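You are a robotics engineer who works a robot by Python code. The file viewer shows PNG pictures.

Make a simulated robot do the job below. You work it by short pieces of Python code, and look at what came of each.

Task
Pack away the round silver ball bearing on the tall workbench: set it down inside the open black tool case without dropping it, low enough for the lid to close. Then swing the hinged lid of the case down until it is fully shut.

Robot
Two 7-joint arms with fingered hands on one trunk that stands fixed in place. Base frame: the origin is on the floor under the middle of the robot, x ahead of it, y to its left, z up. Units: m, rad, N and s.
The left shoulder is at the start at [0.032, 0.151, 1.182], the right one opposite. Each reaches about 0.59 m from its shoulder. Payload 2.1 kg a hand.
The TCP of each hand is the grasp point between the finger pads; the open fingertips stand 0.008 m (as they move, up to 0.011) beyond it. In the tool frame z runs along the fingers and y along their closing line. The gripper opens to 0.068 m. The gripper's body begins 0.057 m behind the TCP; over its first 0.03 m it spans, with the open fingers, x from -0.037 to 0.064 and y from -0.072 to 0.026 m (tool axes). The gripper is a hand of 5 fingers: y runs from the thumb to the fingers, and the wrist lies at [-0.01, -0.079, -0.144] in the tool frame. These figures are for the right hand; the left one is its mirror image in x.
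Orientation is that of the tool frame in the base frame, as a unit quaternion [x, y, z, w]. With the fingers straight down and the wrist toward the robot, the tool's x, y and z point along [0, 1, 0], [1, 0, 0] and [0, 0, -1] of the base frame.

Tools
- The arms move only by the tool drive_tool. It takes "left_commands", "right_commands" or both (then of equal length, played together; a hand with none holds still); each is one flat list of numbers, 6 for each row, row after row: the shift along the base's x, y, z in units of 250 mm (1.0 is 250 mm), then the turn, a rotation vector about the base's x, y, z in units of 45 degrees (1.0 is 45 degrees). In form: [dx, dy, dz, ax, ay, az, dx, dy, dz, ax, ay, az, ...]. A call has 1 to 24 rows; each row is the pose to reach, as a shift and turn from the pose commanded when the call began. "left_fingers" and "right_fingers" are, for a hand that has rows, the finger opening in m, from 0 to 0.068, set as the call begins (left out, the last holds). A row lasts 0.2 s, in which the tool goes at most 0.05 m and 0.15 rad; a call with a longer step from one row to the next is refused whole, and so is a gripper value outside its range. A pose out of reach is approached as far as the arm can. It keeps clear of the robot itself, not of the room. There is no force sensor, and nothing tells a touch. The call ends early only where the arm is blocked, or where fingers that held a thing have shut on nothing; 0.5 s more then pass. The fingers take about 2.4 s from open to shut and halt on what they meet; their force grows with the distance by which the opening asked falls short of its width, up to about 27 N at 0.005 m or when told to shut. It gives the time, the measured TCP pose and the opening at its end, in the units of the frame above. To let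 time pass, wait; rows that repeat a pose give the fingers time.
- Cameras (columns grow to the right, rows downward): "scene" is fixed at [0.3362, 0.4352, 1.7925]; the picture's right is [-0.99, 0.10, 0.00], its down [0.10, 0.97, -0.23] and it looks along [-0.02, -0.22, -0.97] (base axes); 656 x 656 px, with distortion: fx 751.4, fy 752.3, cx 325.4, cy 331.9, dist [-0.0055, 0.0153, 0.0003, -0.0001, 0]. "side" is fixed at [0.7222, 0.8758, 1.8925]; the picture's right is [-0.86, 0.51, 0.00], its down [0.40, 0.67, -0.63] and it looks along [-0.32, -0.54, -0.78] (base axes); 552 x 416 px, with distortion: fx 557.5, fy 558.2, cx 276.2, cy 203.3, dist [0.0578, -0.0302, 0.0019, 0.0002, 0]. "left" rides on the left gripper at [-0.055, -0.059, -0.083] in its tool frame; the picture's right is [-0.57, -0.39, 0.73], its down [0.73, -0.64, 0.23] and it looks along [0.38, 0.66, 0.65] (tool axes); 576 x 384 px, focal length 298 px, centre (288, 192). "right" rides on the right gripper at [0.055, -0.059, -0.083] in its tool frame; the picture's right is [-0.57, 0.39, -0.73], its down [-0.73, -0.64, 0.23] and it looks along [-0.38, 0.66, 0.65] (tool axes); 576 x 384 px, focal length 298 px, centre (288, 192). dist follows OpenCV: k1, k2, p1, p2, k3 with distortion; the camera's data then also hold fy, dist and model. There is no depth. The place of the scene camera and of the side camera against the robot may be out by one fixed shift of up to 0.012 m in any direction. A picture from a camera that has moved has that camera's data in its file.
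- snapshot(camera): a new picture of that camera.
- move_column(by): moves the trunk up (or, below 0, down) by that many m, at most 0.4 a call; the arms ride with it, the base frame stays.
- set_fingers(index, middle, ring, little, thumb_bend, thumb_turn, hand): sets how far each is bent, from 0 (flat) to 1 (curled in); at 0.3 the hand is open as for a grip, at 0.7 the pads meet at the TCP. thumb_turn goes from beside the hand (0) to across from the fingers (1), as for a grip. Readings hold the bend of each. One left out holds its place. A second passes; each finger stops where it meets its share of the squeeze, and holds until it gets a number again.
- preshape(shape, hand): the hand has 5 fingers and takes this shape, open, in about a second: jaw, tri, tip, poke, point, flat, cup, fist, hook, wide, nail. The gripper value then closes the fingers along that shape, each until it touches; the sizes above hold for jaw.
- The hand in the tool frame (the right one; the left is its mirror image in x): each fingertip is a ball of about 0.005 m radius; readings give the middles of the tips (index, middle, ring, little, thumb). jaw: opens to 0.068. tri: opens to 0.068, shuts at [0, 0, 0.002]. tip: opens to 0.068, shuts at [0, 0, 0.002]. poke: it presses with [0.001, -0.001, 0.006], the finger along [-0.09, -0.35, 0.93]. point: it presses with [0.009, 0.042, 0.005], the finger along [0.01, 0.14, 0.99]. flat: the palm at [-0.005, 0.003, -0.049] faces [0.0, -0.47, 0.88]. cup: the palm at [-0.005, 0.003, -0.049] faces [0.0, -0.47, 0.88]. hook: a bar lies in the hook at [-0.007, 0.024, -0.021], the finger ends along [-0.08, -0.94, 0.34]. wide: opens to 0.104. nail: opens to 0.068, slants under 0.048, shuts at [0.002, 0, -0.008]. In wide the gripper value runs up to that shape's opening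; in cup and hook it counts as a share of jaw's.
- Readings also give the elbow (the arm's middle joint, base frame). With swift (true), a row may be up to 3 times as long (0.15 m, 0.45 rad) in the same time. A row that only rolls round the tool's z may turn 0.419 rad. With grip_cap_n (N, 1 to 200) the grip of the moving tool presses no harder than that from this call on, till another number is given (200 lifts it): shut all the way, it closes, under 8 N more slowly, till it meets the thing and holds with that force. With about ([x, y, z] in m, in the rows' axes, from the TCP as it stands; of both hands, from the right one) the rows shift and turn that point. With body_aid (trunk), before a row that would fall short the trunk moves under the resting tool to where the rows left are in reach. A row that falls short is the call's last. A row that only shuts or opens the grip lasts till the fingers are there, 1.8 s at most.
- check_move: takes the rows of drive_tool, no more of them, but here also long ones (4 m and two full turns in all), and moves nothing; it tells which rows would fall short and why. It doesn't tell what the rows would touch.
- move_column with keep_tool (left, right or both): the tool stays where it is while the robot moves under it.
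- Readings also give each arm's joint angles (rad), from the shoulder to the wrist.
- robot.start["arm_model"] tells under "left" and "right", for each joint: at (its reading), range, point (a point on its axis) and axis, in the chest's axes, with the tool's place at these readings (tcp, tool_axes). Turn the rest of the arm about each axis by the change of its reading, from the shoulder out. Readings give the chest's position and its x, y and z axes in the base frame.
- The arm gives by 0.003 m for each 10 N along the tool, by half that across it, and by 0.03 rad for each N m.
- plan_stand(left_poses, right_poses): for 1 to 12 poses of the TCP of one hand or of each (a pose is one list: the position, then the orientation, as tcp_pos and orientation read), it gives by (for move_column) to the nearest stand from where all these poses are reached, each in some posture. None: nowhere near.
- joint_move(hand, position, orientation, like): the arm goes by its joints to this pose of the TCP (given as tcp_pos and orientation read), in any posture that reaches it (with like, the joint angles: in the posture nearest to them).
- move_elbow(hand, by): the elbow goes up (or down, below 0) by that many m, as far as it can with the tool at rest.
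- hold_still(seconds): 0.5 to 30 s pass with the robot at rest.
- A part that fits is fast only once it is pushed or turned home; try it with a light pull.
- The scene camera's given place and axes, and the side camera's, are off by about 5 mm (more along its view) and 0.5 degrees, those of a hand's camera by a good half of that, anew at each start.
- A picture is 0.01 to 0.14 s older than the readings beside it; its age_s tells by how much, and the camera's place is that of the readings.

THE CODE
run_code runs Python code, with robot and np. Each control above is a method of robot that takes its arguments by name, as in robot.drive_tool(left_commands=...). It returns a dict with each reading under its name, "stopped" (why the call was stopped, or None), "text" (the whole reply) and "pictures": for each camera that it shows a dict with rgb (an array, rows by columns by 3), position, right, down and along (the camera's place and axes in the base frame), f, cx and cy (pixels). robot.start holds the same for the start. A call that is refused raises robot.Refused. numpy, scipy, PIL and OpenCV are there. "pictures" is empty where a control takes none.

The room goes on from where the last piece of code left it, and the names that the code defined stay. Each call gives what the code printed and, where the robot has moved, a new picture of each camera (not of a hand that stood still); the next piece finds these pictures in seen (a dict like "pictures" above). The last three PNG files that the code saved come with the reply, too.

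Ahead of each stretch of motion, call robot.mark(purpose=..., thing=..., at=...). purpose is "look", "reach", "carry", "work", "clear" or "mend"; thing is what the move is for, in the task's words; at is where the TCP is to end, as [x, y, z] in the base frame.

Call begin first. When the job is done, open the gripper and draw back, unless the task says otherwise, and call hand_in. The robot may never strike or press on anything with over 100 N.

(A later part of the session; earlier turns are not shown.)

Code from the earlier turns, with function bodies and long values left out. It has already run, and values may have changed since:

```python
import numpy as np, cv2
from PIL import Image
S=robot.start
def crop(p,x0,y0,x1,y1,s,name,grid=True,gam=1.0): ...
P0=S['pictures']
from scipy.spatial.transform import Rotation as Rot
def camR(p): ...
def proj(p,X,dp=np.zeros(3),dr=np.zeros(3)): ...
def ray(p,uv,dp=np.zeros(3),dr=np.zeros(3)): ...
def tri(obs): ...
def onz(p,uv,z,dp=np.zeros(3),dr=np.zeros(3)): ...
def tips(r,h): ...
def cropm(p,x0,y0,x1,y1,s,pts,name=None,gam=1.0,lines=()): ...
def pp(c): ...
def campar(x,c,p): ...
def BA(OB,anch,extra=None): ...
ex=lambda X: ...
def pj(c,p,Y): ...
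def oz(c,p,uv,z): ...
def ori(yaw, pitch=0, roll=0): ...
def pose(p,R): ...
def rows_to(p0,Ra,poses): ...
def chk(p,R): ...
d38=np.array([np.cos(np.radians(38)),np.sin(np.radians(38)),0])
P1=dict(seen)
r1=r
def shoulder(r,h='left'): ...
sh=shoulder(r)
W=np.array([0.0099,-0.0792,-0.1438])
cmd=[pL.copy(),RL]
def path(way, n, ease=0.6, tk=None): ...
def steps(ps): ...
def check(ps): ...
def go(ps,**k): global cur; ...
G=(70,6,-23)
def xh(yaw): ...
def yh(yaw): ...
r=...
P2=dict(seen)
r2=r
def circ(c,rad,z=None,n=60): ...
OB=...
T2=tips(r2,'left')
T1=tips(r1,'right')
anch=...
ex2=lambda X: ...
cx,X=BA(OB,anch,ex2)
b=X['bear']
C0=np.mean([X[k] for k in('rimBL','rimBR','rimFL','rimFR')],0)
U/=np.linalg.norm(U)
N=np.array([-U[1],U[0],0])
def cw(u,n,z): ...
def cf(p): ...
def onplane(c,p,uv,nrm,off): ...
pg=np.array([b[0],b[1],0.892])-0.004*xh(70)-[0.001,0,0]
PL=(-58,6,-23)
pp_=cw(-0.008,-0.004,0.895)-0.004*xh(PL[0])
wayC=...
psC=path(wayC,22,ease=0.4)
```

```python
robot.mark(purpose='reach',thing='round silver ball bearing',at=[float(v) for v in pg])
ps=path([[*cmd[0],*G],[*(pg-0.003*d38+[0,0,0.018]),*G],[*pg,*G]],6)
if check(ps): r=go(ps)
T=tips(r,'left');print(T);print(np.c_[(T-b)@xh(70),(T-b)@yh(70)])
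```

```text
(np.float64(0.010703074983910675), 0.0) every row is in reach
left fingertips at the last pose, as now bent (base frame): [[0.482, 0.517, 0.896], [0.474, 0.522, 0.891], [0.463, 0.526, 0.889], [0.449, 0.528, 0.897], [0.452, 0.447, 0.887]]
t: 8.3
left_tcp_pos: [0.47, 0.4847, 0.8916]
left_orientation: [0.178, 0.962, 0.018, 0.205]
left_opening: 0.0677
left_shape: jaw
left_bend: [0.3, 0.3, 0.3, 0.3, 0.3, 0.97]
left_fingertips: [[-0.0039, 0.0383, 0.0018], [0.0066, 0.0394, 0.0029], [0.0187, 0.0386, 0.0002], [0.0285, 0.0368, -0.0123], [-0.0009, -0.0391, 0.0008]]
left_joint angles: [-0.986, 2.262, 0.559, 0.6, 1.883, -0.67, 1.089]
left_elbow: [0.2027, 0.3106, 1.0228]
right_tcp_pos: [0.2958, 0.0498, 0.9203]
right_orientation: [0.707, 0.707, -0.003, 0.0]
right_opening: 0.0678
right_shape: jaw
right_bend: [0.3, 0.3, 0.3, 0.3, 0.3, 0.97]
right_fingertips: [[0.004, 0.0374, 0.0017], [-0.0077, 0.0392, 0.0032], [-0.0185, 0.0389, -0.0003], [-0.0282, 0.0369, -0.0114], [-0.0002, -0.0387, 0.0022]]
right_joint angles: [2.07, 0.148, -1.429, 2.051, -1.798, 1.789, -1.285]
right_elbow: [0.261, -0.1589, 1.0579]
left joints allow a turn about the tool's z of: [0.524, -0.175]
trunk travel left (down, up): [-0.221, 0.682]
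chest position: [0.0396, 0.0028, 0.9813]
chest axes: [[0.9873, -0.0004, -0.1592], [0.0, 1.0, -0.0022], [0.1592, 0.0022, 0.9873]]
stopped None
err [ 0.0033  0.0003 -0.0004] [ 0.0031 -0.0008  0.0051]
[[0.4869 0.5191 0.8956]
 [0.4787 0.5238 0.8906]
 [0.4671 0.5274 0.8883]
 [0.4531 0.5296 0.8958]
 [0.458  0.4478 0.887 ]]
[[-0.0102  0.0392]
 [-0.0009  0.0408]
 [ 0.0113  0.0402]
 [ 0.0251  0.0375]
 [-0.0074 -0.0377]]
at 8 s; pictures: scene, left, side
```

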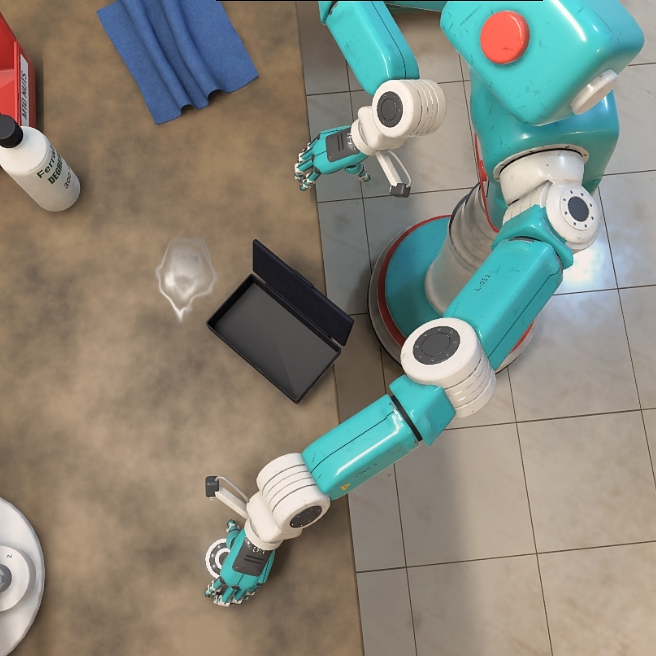

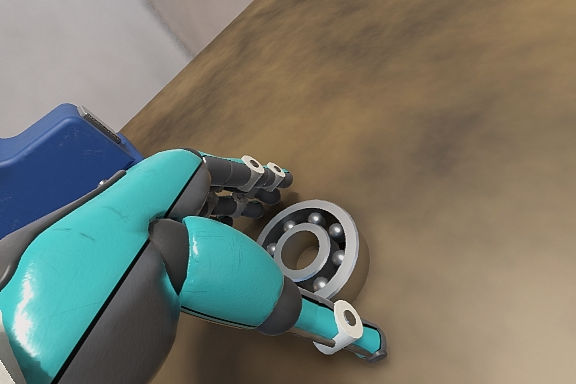

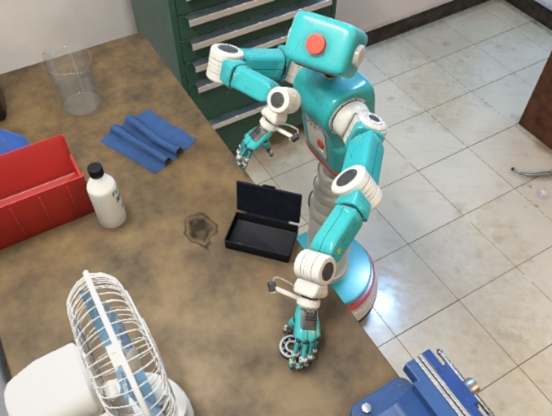

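```python
P3=dict(seen); r3=r
cropm(P3['left'],235,160,405,370,5,pj('left',P3['left'],b),'a.png',lines=[pj('left',P3['left'],circ(b,.0231)),pj('left',P3['left'],circ(b,.0231,b[2]-.0135))],gam=.7)
pg2=pg+np.array([-0.0015,0,0])
r=go([(pg2,ori(*G))]*6,left_fingers=0.0,grip_cap_n=12)
T=tips(r,'left');print(T);print(np.c_[(T-b)@xh(70),(T-b)@yh(70)])
```

```text
t: 10.0
left_tcp_pos: [0.4675, 0.4847, 0.8909]
left_orientation: [0.178, 0.962, 0.017, 0.205]
left_opening: 0.0402
left_shape: jaw
left_bend: [0.46, 0.45, 0.5, 0.52, 0.48, 0.99]
left_fingertips: [[-0.0041, 0.0256, 0.0036], [0.0075, 0.0262, 0.0017], [0.0191, 0.022, 0.0], [0.0287, 0.022, -0.0081], [-0.0019, -0.0255, 0.0019]]
left_joint angles: [-0.955, 2.248, 0.532, 0.648, 1.855, -0.663, 1.124]
left_elbow: [0.1957, 0.3124, 1.0263]
right_tcp_pos: [0.2958, 0.0499, 0.9203]
right_orientation: [0.707, 0.707, -0.003, 0.0]
right_opening: 0.0678
right_shape: jaw
right_bend: [0.3, 0.3, 0.3, 0.3, 0.3, 0.97]
right_fingertips: [[0.004, 0.0374, 0.0017], [-0.0077, 0.0392, 0.0032], [-0.0185, 0.0389, -0.0003], [-0.0282, 0.0369, -0.0114], [-0.0002, -0.0387, 0.0022]]
right_joint angles: [2.07, 0.148, -1.431, 2.051, -1.798, 1.789, -1.285]
right_elbow: [0.261, -0.1589, 1.0579]
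left joints allow a turn about the tool's z of: [0.524, -0.175]
trunk travel left (down, up): [-0.221, 0.682]
chest position: [0.0396, 0.0028, 0.9813]
chest axes: [[0.9873, -0.0004, -0.1591], [0.0, 1.0, -0.0023], [0.1591, 0.0022, 0.9873]]
stopped None
err [ 0.0023  0.0003 -0.0011] [ 0.0011 -0.0005  0.0047]
[[0.481  0.5071 0.8919]
 [0.4706 0.5118 0.8892]
 [0.4586 0.512  0.8858]
 [0.4472 0.5157 0.8895]
 [0.4613 0.4601 0.8872]]
[[-0.0088  0.0259]
 [ 0.0026  0.0268]
 [ 0.014   0.0229]
 [ 0.026   0.0224]
 [-0.0063 -0.025 ]]
at 10 s; pictures: scene, left, side, a.png
```

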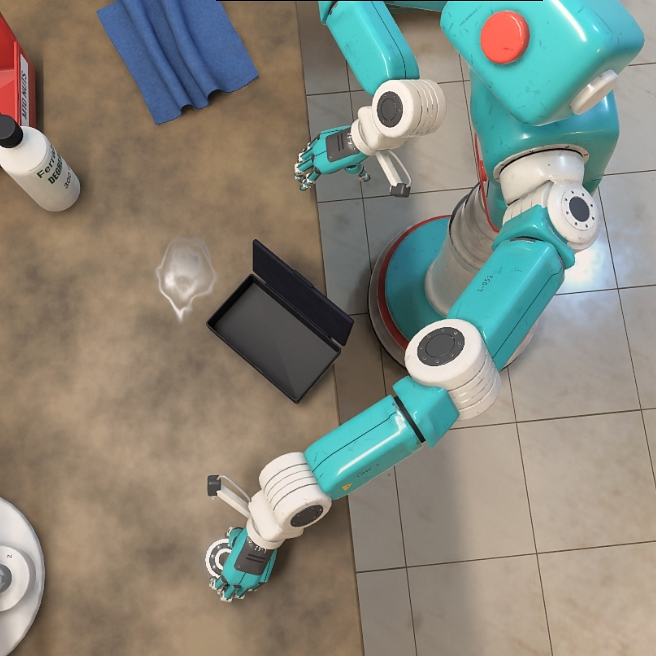

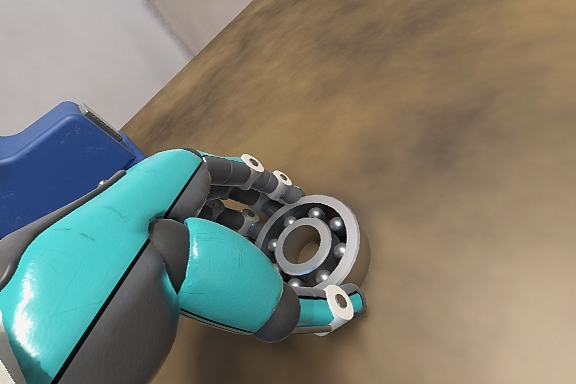

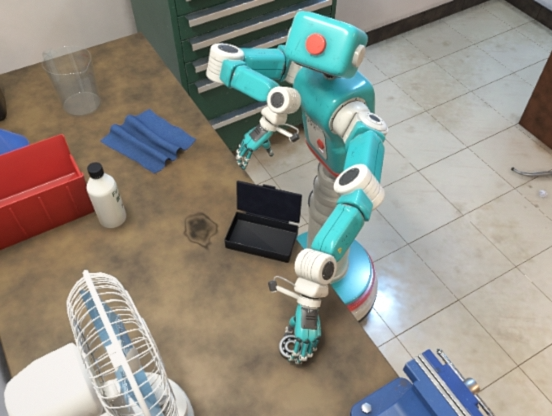

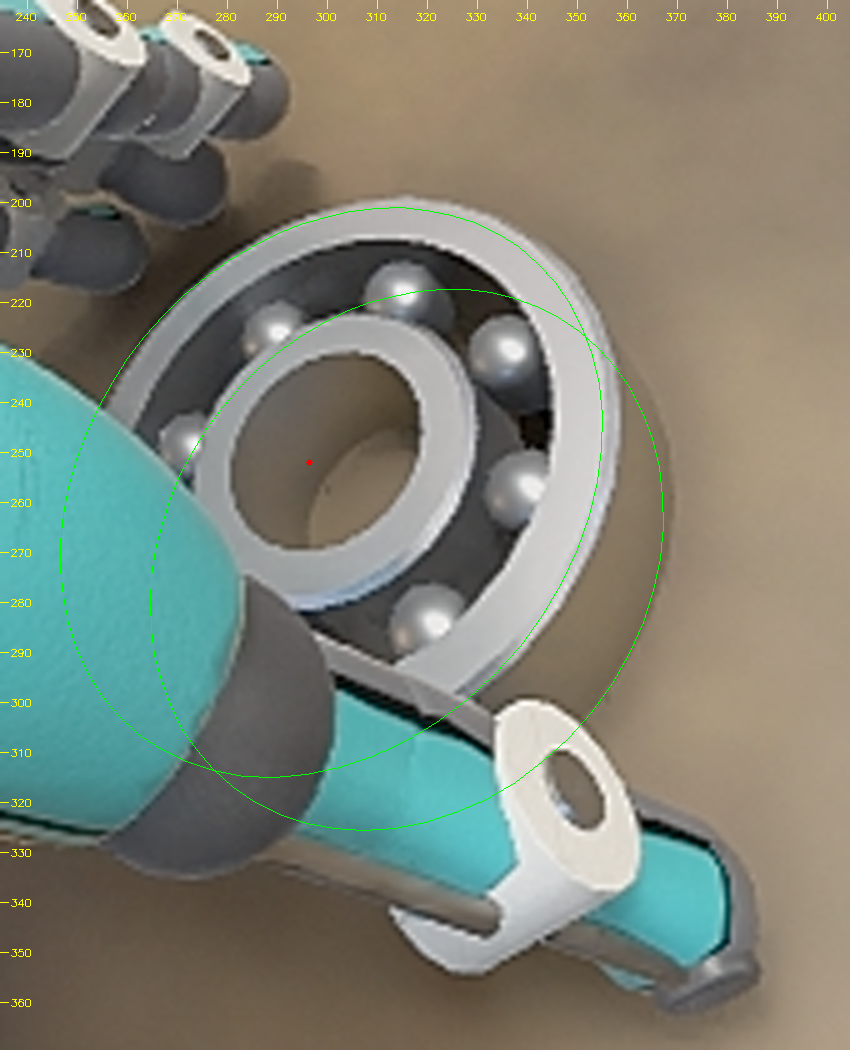

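```python
P4=dict(seen); r4=r
robot.mark(purpose='carry',thing='round silver ball bearing',at=[float(v) for v in pp_])
p1=pg2-0.012*d38+[0,0,0.028]
ps=path([[*pg2,*G],[*(pg2-0.002*d38+[0,0,0.01]),*G],[*p1,*G]],4)
r=go(ps)
P5={'left':robot.snapshot(camera='left')['pictures']['left']}
i1=cropm(P4['left'],200,150,390,350,4,[],gam=.7);i2=cropm(P5['left'],200,150,390,350,4,[],gam=.7)
Image.fromarray(np.hstack([i1,i2])).save('a.png')
```

```text
t: 11.5
left_tcp_pos: [0.4566, 0.478, 0.9189]
left_orientation: [0.177, 0.962, 0.017, 0.205]
left_opening: 0.0377
left_shape: jaw
left_bend: [0.46, 0.45, 0.5, 0.53, 0.52, 1.0]
left_fingertips: [[-0.0041, 0.0256, 0.0036], [0.0073, 0.0269, 0.0025], [0.0191, 0.022, 0.0], [0.0275, 0.0208, -0.0079], [0.0002, -0.0262, 0.0019]]
left_joint angles: [-0.749, 2.213, 0.45, 0.815, 1.747, -0.726, 1.213]
left_elbow: [0.1752, 0.3216, 1.0474]
right_tcp_pos: [0.2963, 0.0502, 0.9206]
right_orientation: [0.707, 0.707, -0.003, 0.0]
right_opening: 0.0678
right_shape: jaw
right_bend: [0.3, 0.3, 0.3, 0.3, 0.3, 0.97]
right_fingertips: [[0.004, 0.0374, 0.0017], [-0.0077, 0.0392, 0.0032], [-0.0185, 0.0389, -0.0003], [-0.0282, 0.0369, -0.0114], [-0.0002, -0.0387, 0.0022]]
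right_joint angles: [2.07, 0.148, -1.429, 2.047, -1.798, 1.787, -1.288]
right_elbow: [0.261, -0.1589, 1.0579]
left joints allow a turn about the tool's z of: [0.524, -0.349]
trunk travel left (down, up): [-0.221, 0.682]
chest position: [0.0396, 0.0029, 0.9813]
chest axes: [[0.9872, -0.0004, -0.1592], [0.0, 1.0, -0.0024], [0.1592, 0.0024, 0.9872]]
stopped None
err [ 0.0009  0.001  -0.0011] [ 0.0007 -0.0005  0.0066]
at 11 s; pictures: scene, left, side, a.png
```

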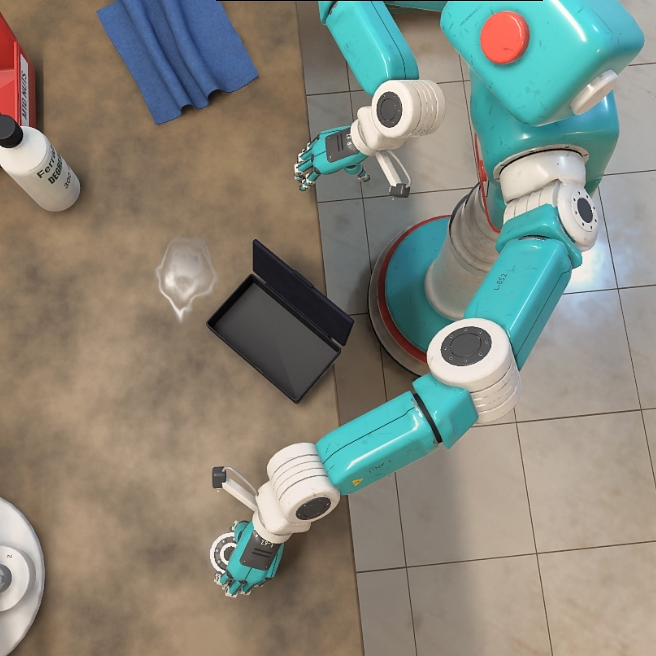

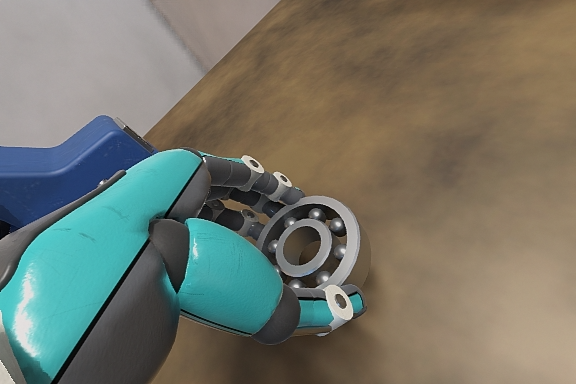

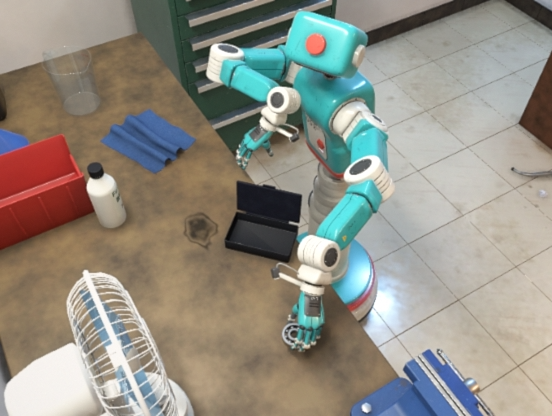

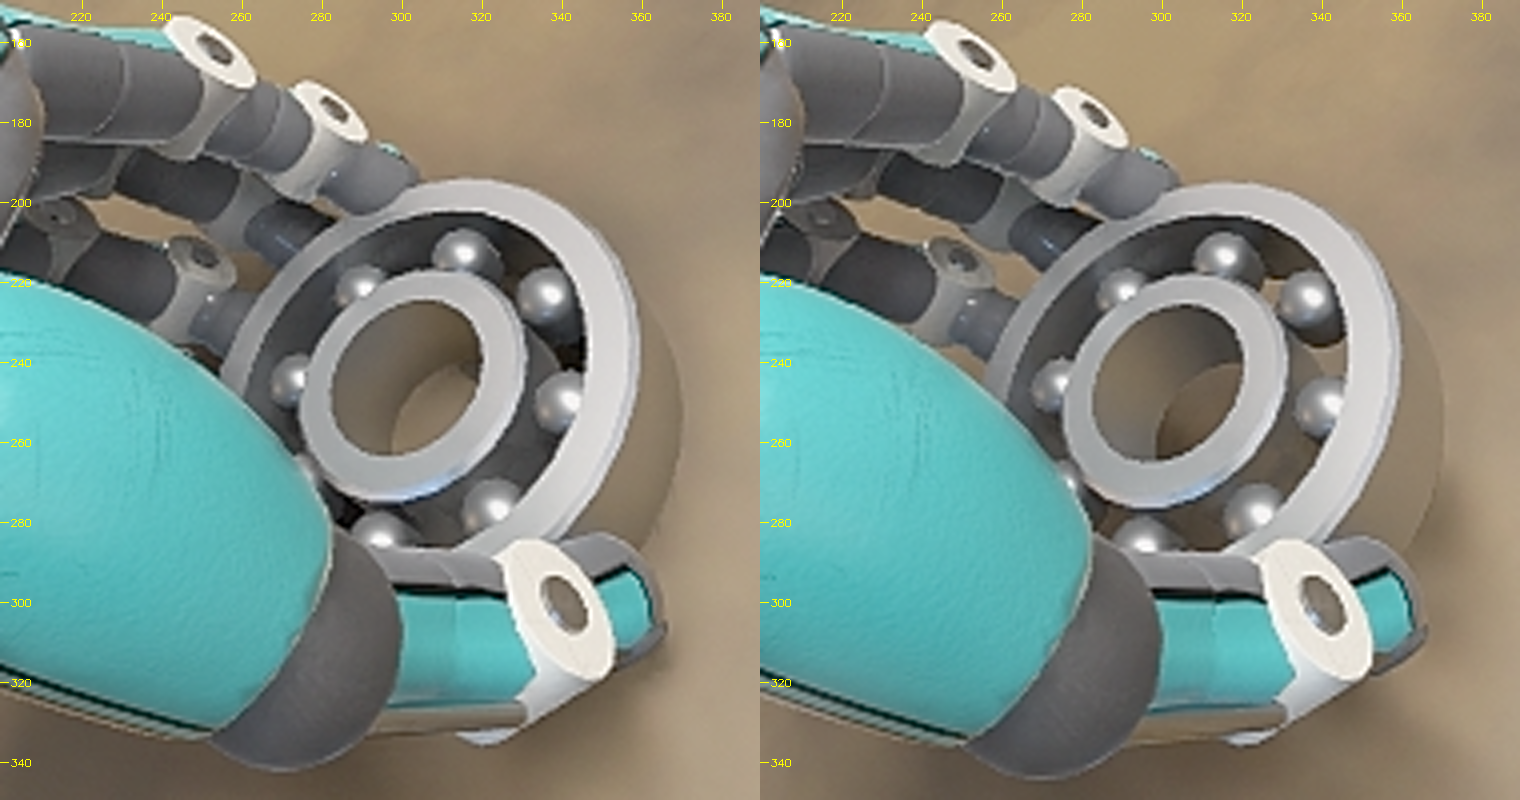

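```python
pp_=cw(-0.008,-0.004,0.897)-0.003*xh(PL[0])
wayC=[[*p1,*G],[0.425,0.39,0.952,20,6,-23],[0.398,0.29,0.955,-35,6,-23],[*(pp_+[0,0,0.038]),*PL]]
ps=path(wayC,24,ease=0.5)
HP=[([-0.06,-0.068,-0.092],0.02),([-0.035,-0.065,-0.10],0.012),([0.01,-0.079,-0.144],0.045),([0.01,-0.05,-0.095],0.035),([0.005,-0.015,-0.065],0.025),([-0.002,-0.028,-0.045],0.014),([-0.008,0.015,-0.045],0.009),([-0.006,0.028,-0.02],0.007),([0,-0.034,-0.01],0.007)]
def boxd(p,lo,hi): return np.linalg.norm(np.maximum(0,np.maximum(np.array(lo)-p,p-np.array(hi))))
def lidclear(ps): return [round(min(boxd(cf(p+R.apply(q)),[-0.072,-0.062,0.91],[0.072,-0.047,1.0])-rad for q,rad in HP),3) for p,R in ps]
print(lidclear(ps+[(pp_,ori(*PL))]))
if check(ps) and steps(ps)[1]<0.15: r=go(ps)
```

```text
[np.float64(0.127), np.float64(0.126), np.float64(0.125), np.float64(0.125), np.float64(0.126), np.float64(0.127), np.float64(0.126), np.float64(0.116), np.float64(0.107), np.float64(0.099), np.float64(0.091), np.float64(0.086), np.float64(0.081), np.float64(0.078), np.float64(0.075), np.float64(0.072), np.float64(0.069), np.float64(0.066), np.float64(0.061), np.float64(0.055), np.float64(0.05), np.float64(0.044), np.float64(0.038), np.float64(0.03), np.float64(0.021)]
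(np.float64(0.014366663858561411), 0.13909650145792385) every row is in reach
left fingertips at the last pose, as now bent (base frame): [[0.383, 0.212, 0.936], [0.392, 0.216, 0.932], [0.401, 0.226, 0.93], [0.41, 0.233, 0.934], [0.36, 0.257, 0.93]]
t: 17.4
left_tcp_pos: [0.3751, 0.2361, 0.9355]
left_orientation: [0.942, 0.262, -0.179, 0.106]
left_opening: 0.0374
left_shape: jaw
left_bend: [0.46, 0.45, 0.5, 0.53, 0.53, 1.0]
left_fingertips: [[-0.004, 0.0247, 0.0021], [0.0087, 0.026, 0.0037], [0.0184, 0.0216, -0.0002], [0.0275, 0.0208, -0.0079], [0.0007, -0.0257, 0.0022]]
left_joint angles: [-0.88, 2.117, 1.049, 1.103, 2.667, -1.51, -0.869]
left_elbow: [0.1756, 0.3247, 1.0373]
right_tcp_pos: [0.2961, 0.0502, 0.9206]
right_orientation: [0.707, 0.707, -0.003, 0.0]
right_opening: 0.0678
right_shape: jaw
right_bend: [0.3, 0.3, 0.3, 0.3, 0.3, 0.97]
right_fingertips: [[0.004, 0.0374, 0.0017], [-0.0077, 0.0392, 0.0032], [-0.0185, 0.0389, -0.0003], [-0.0282, 0.0369, -0.0114], [-0.0002, -0.0387, 0.0022]]
right_joint angles: [2.072, 0.147, -1.429, 2.046, -1.798, 1.789, -1.288]
right_elbow: [0.261, -0.1589, 1.0579]
left joints allow a turn about the tool's z of: [0.524, -2.618]
trunk travel left (down, up): [-0.221, 0.682]
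chest position: [0.0395, 0.0026, 0.9813]
chest axes: [[0.9873, -0.0003, -0.1591], [0.0, 1.0, -0.0021], [0.1591, 0.002, 0.9873]]
stopped None
err [-0.0003 -0.0012  0.0005] [-0.0039  0.0034  0.0054]
at 17 s; pictures: scene, left, side
```

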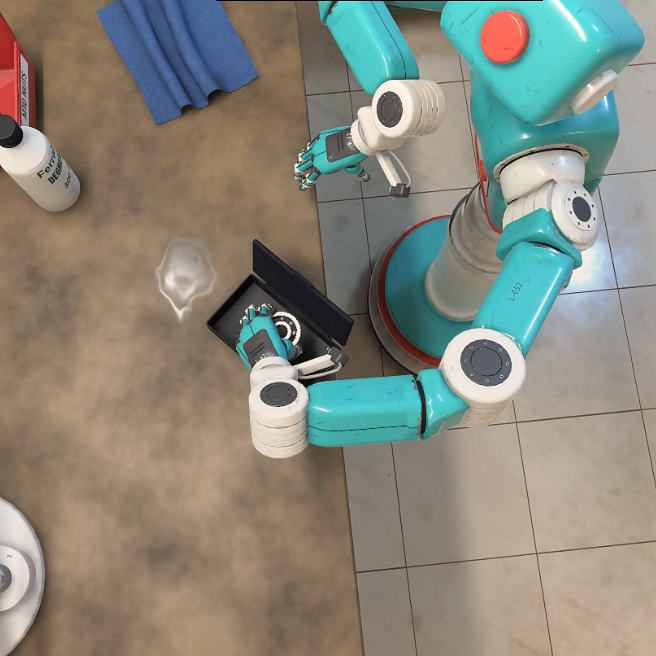

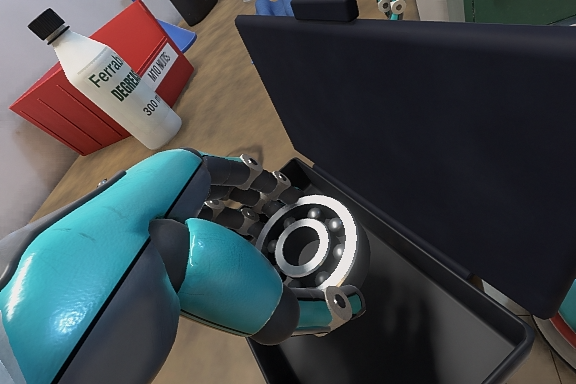

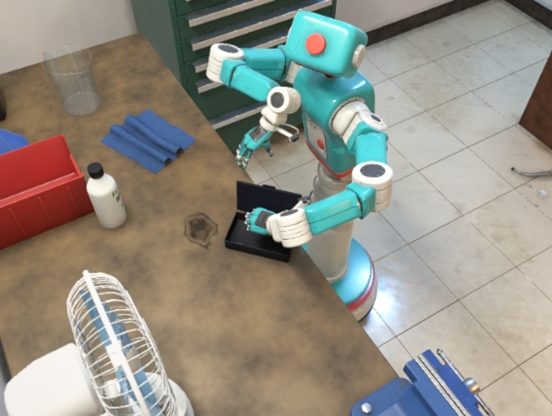

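```python
P6=dict(seen); r6=r
def rect(a,bb,z): return np.array([cw(-a,-bb,z),cw(a,-bb,z),cw(a,bb,z),cw(-a,bb,z),cw(-a,-bb,z)])
crop(P6['left'],220,0,576,384,3,'a.png',gam=.45)
cropm(P6['left'],220,140,576,384,4,pj('left',P6['left'],np.array([X[k] for k in('rimBL','rimBR','lidR')])),'b.png',gam=.45,lines=[pj('left',P6['left'],rect(.0715,.0403,.908)),pj('left',P6['left'],rect(.069,.038,.885))])
cropm(P6['scene'],195,230,365,410,6,pj('scene',P6['scene'],tips(r,'left')),'c.png',gam=0.6)
print(cf(tips(r,'left')))
```

```text
[[ 0.0154 -0.0171  0.9378]
 [ 0.0194 -0.0067  0.9315]
 [ 0.0171  0.0044  0.9307]
 [ 0.0182  0.0158  0.9341]
 [-0.0328 -0.0034  0.9305]]
at 17 s; pictures: a.png, b.png, c.png
```

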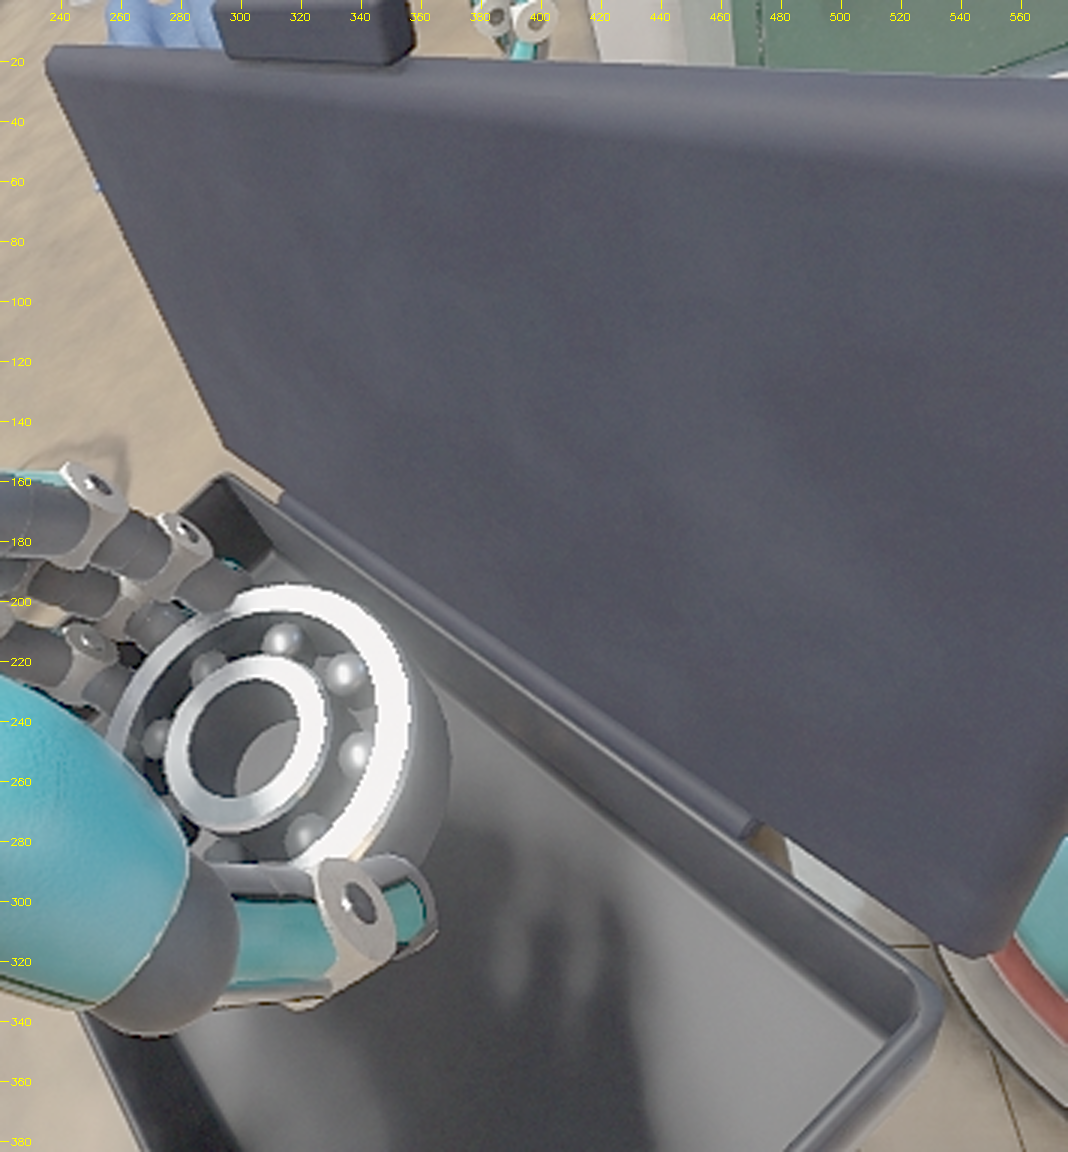

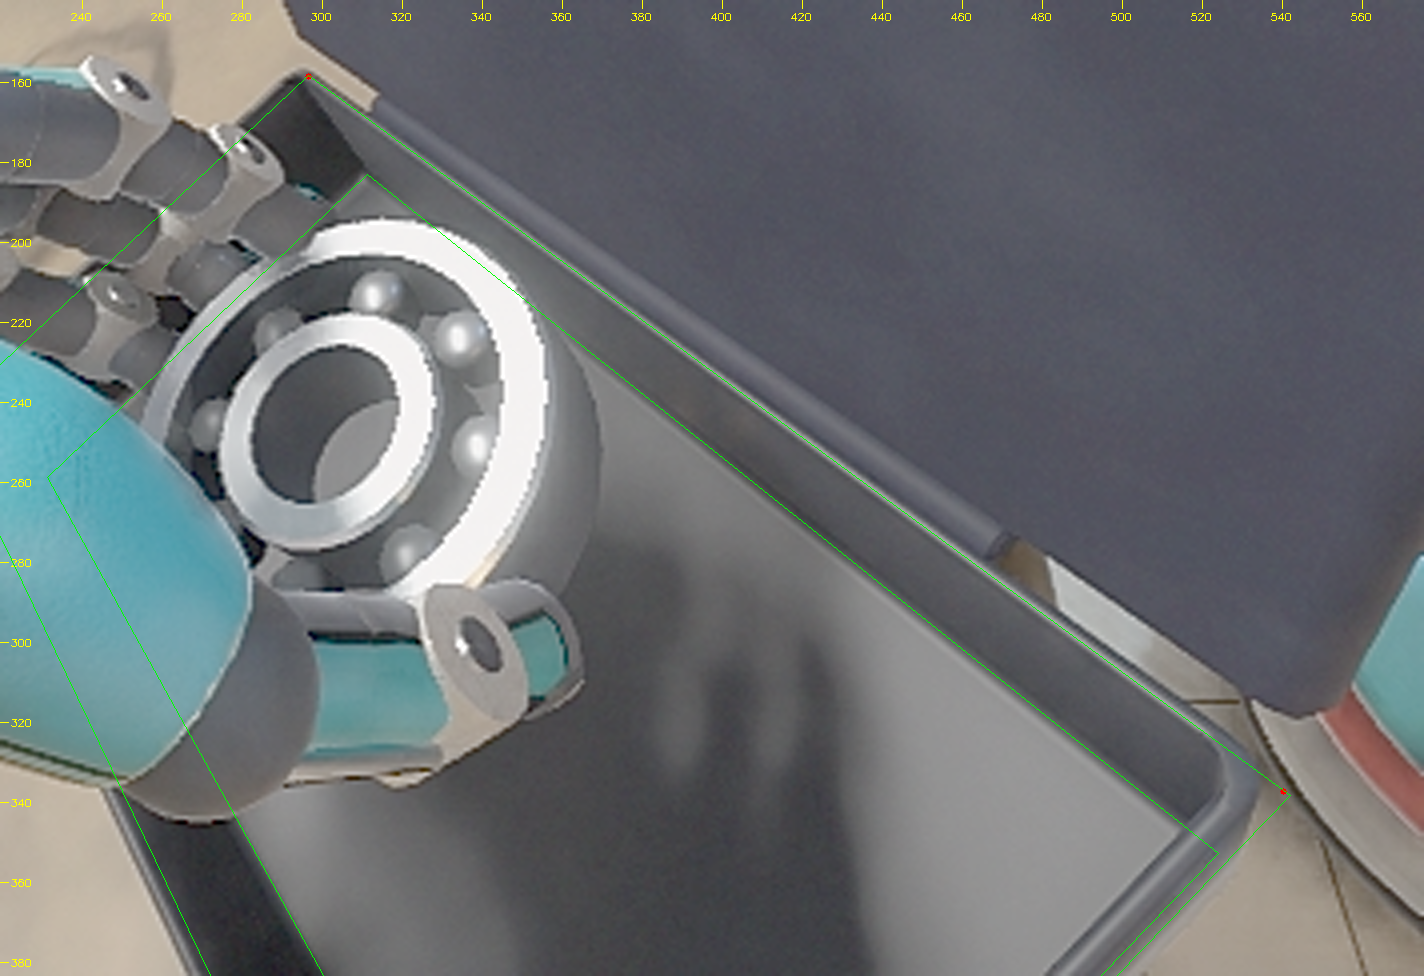

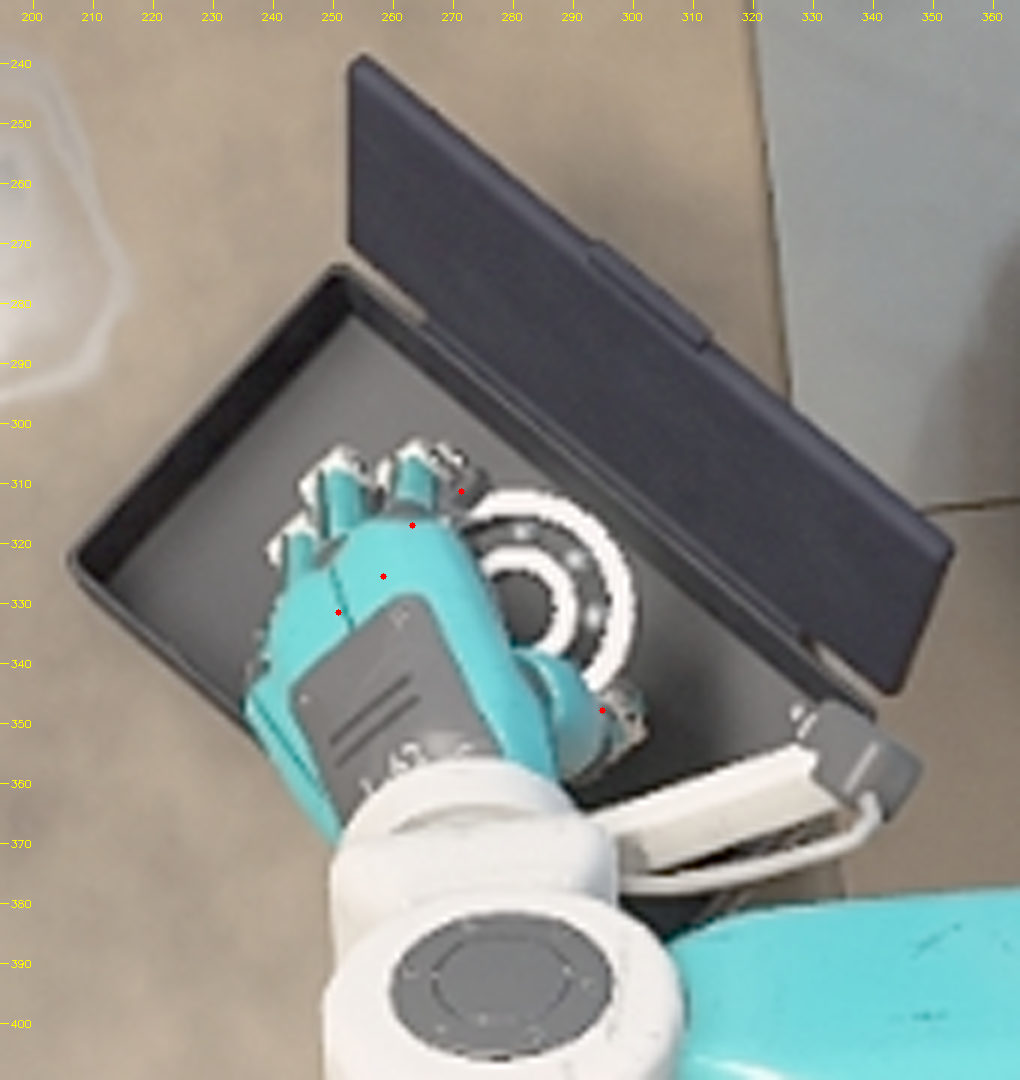

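```python
pd=pp_+0.001*N; pd[2]=0.8945
ps=[(np.array([*(cmd[0][:2]+(pd-cmd[0])[:2]*min(1,(i+1)/3)),z]),ori(*PL)) for i,z in enumerate([0.931,0.923,0.914,0.906,0.901,0.898,0.896,0.8945])]
if check(ps): r=go(ps)
P7={'left':robot.snapshot(camera='left')['pictures']['left']}
i1=cropm(P6['left'],200,150,400,350,4,[],gam=.5);i2=cropm(P7['left'],200,150,400,350,4,[],gam=.5)
Image.fromarray(np.hstack([i1,i2])).save('a.png')
print(cf(tips(r,'left')))
```

```text
(np.float64(0.009006170724070874), 2.928344767506751e-16) every row is in reach
left fingertips at the last pose, as now bent (base frame): [[0.384, 0.213, 0.897], [0.394, 0.217, 0.891], [0.401, 0.226, 0.89], [0.41, 0.234, 0.893], [0.361, 0.257, 0.89]]
t: 19.3
left_tcp_pos: [0.3753, 0.2369, 0.894]
left_orientation: [0.942, 0.262, -0.179, 0.106]
left_opening: 0.0373
left_shape: jaw
left_bend: [0.46, 0.45, 0.5, 0.53, 0.53, 0.99]
left_fingertips: [[-0.004, 0.0247, 0.0021], [0.0087, 0.026, 0.0037], [0.0184, 0.0216, -0.0002], [0.0275, 0.0208, -0.0079], [-0.0015, -0.025, 0.0022]]
left_joint angles: [-0.979, 2.084, 1.03, 1.154, 2.667, -1.414, -0.953]
left_elbow: [0.1734, 0.3315, 1.0186]
right_tcp_pos: [0.296, 0.05, 0.9207]
right_orientation: [0.707, 0.707, -0.003, 0.0]
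right_opening: 0.0678
right_shape: jaw
right_bend: [0.3, 0.3, 0.3, 0.3, 0.3, 0.97]
right_fingertips: [[0.004, 0.0374, 0.0017], [-0.0077, 0.0392, 0.0032], [-0.0185, 0.0389, -0.0003], [-0.0282, 0.0369, -0.0114], [-0.0002, -0.0387, 0.0022]]
right_joint angles: [2.07, 0.147, -1.431, 2.046, -1.798, 1.787, -1.288]
right_elbow: [0.2604, -0.1589, 1.0587]
left joints allow a turn about the tool's z of: [0.349, -2.793]
trunk travel left (down, up): [-0.221, 0.682]
chest position: [0.0393, 0.0024, 0.9814]
chest axes: [[0.9873, -0.0003, -0.1588], [0.0, 1.0, -0.0019], [0.1588, 0.0019, 0.9873]]
stopped None
err [-0.0008 -0.0011 -0.0005] [-0.0039  0.0034  0.0054]
[[ 0.0149 -0.0164  0.8963]
 [ 0.019  -0.006   0.89  ]
 [ 0.0167  0.0051  0.8892]
 [ 0.0177  0.0165  0.8926]
 [-0.033  -0.0048  0.8899]]
at 19 s; pictures: scene, left, side, a.png
```

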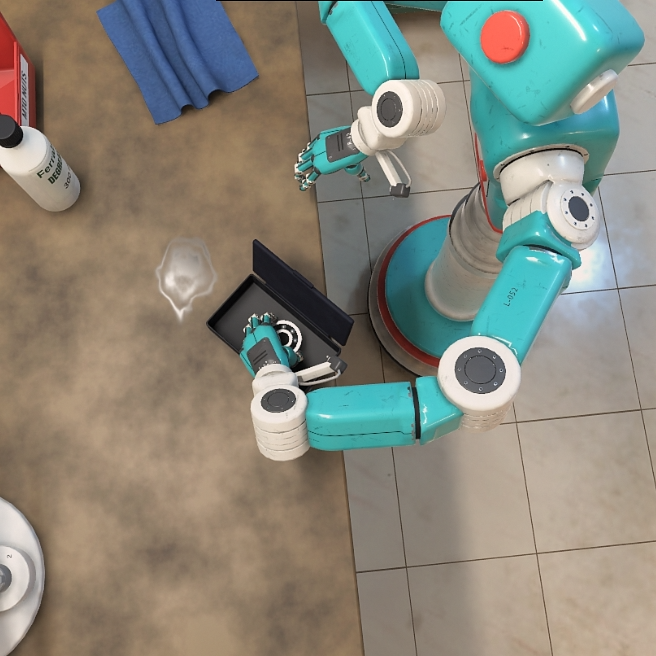

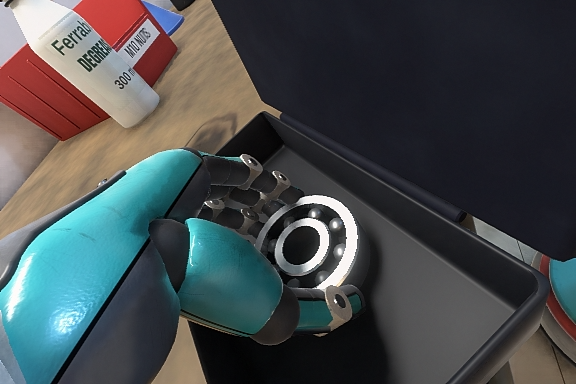

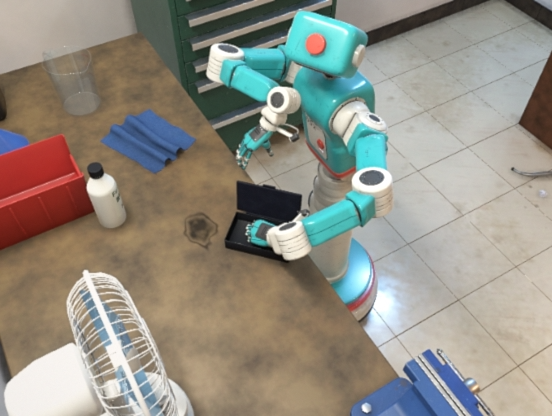

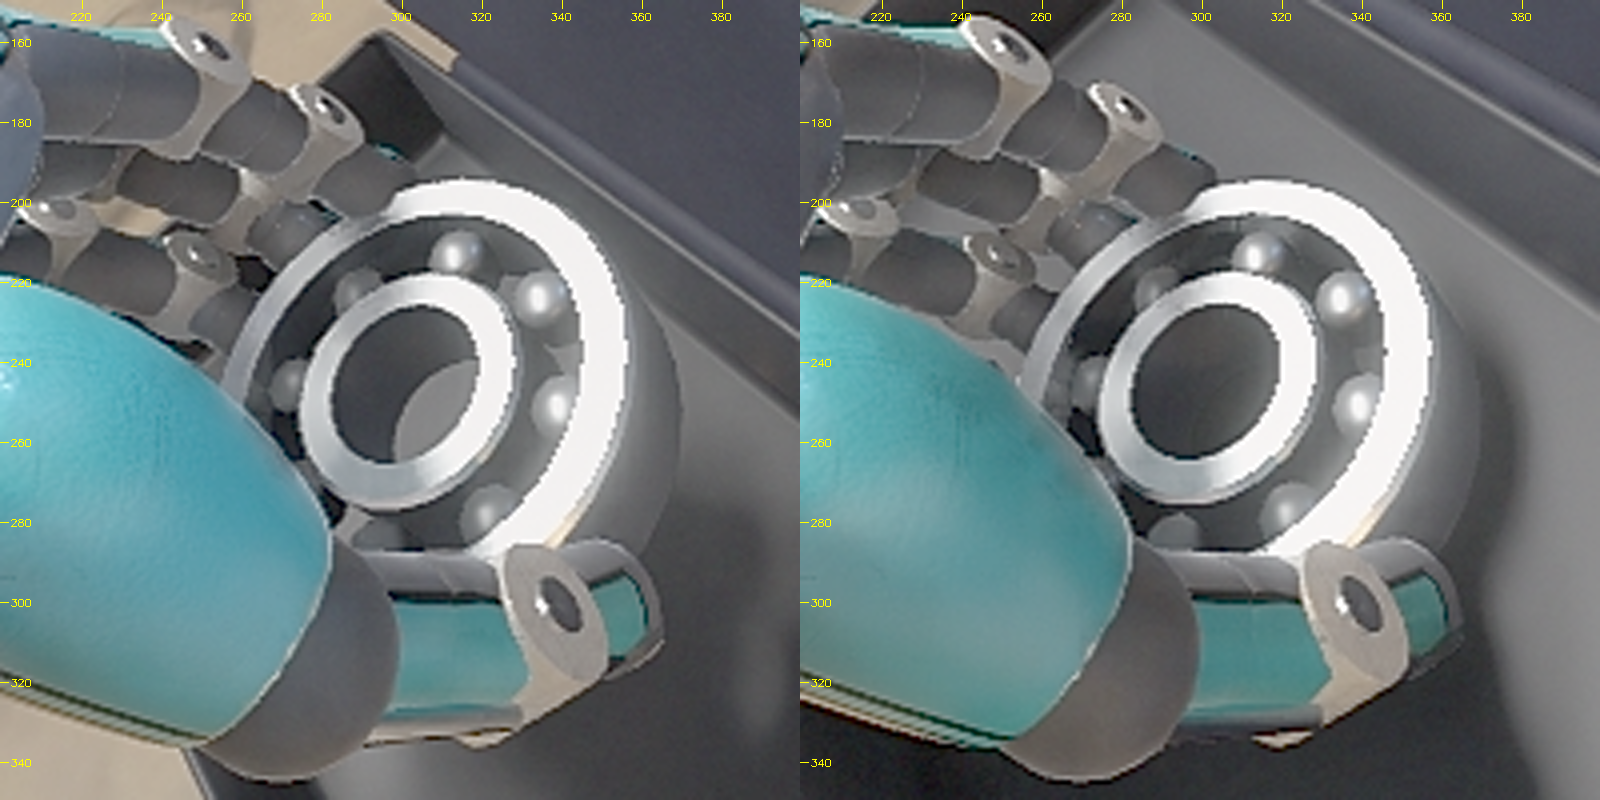

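```python
robot.mark(purpose='clear',thing='round silver ball bearing',at=[float(v) for v in pd])
r=go([(pd,ori(*PL))]*2,left_fingers=0.056)
P8={'left':robot.snapshot(camera='left')['pictures']['left']}
i1=cropm(P7['left'],200,150,400,370,4,[],gam=.5);i2=cropm(P8['left'],200,150,400,370,4,[],gam=.5)
Image.fromarray(np.hstack([i1,i2])).save('a.png')
print(cf(tips(r,'left')))
def intool(p,rr,uv,x):
    o,d=ray(p,uv,*campar(cx,'left',p));R=Rot.from_quat(rr['left_orientation']).inv()
    o=R.apply(o-rr['left_tcp_pos']);d=R.apply(d);return o+d*(x-o[0])/d[0]
for uv in((368,340),(338,327),(280,305),(232,275)): print('thumb',intool(P0['left'],S,uv,0))
for uv in((282,179),(272,177),(250,173),(200,170)): print('index',intool(P0['left'],S,uv,-0.006))
```

```text
t: 20.8
left_tcp_pos: [0.3753, 0.2371, 0.894]
left_orientation: [0.943, 0.261, -0.179, 0.106]
left_opening: 0.057
left_shape: jaw
left_bend: [0.37, 0.37, 0.37, 0.39, 0.36, 0.98]
left_fingertips: [[-0.0043, 0.0331, 0.0031], [0.0076, 0.0329, 0.0029], [0.0178, 0.0331, -0.0007], [0.0284, 0.0335, -0.011], [-0.0002, -0.0375, 0.0003]]
left_joint angles: [-0.979, 2.086, 1.03, 1.15, 2.667, -1.415, -0.955]
left_elbow: [0.1737, 0.3296, 1.0198]
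right_tcp_pos: [0.296, 0.0502, 0.9207]
right_orientation: [0.707, 0.707, -0.003, 0.0]
right_opening: 0.0678
right_shape: jaw
right_bend: [0.3, 0.3, 0.3, 0.3, 0.3, 0.97]
right_fingertips: [[0.004, 0.0374, 0.0017], [-0.0077, 0.0392, 0.0032], [-0.0185, 0.0389, -0.0003], [-0.0282, 0.0369, -0.0114], [-0.0002, -0.0387, 0.0022]]
right_joint angles: [2.07, 0.145, -1.431, 2.044, -1.799, 1.787, -1.288]
right_elbow: [0.2602, -0.1571, 1.0575]
left joints allow a turn about the tool's z of: [0.349, -2.793]
trunk travel left (down, up): [-0.221, 0.682]
chest position: [0.0392, 0.0024, 0.9814]
chest axes: [[0.9873, -0.0003, -0.1587], [0.0, 1.0, -0.0019], [0.1587, 0.0019, 0.9873]]
stopped None
err [-0.0008 -0.0009 -0.0005] [-0.004   0.0028  0.003 ]
[[ 0.0229 -0.0186  0.8964]
 [ 0.0253 -0.0079  0.8919]
 [ 0.0277  0.0026  0.8912]
 [ 0.0302  0.0162  0.8965]
 [-0.0451 -0.0002  0.8898]]
thumb [ 0.     -0.0406  0.0028]
thumb [ 0.     -0.0355 -0.0083]
thumb [ 0.     -0.0278 -0.0279]
thumb [ 0.     -0.0186 -0.0406]
index [-0.006   0.0328 -0.0011]
index [-0.006   0.0314 -0.0078]
index [-0.006   0.0284 -0.021 ]
index [-0.006   0.0191 -0.0451]
at 21 s; pictures: scene, left, side, a.png
```

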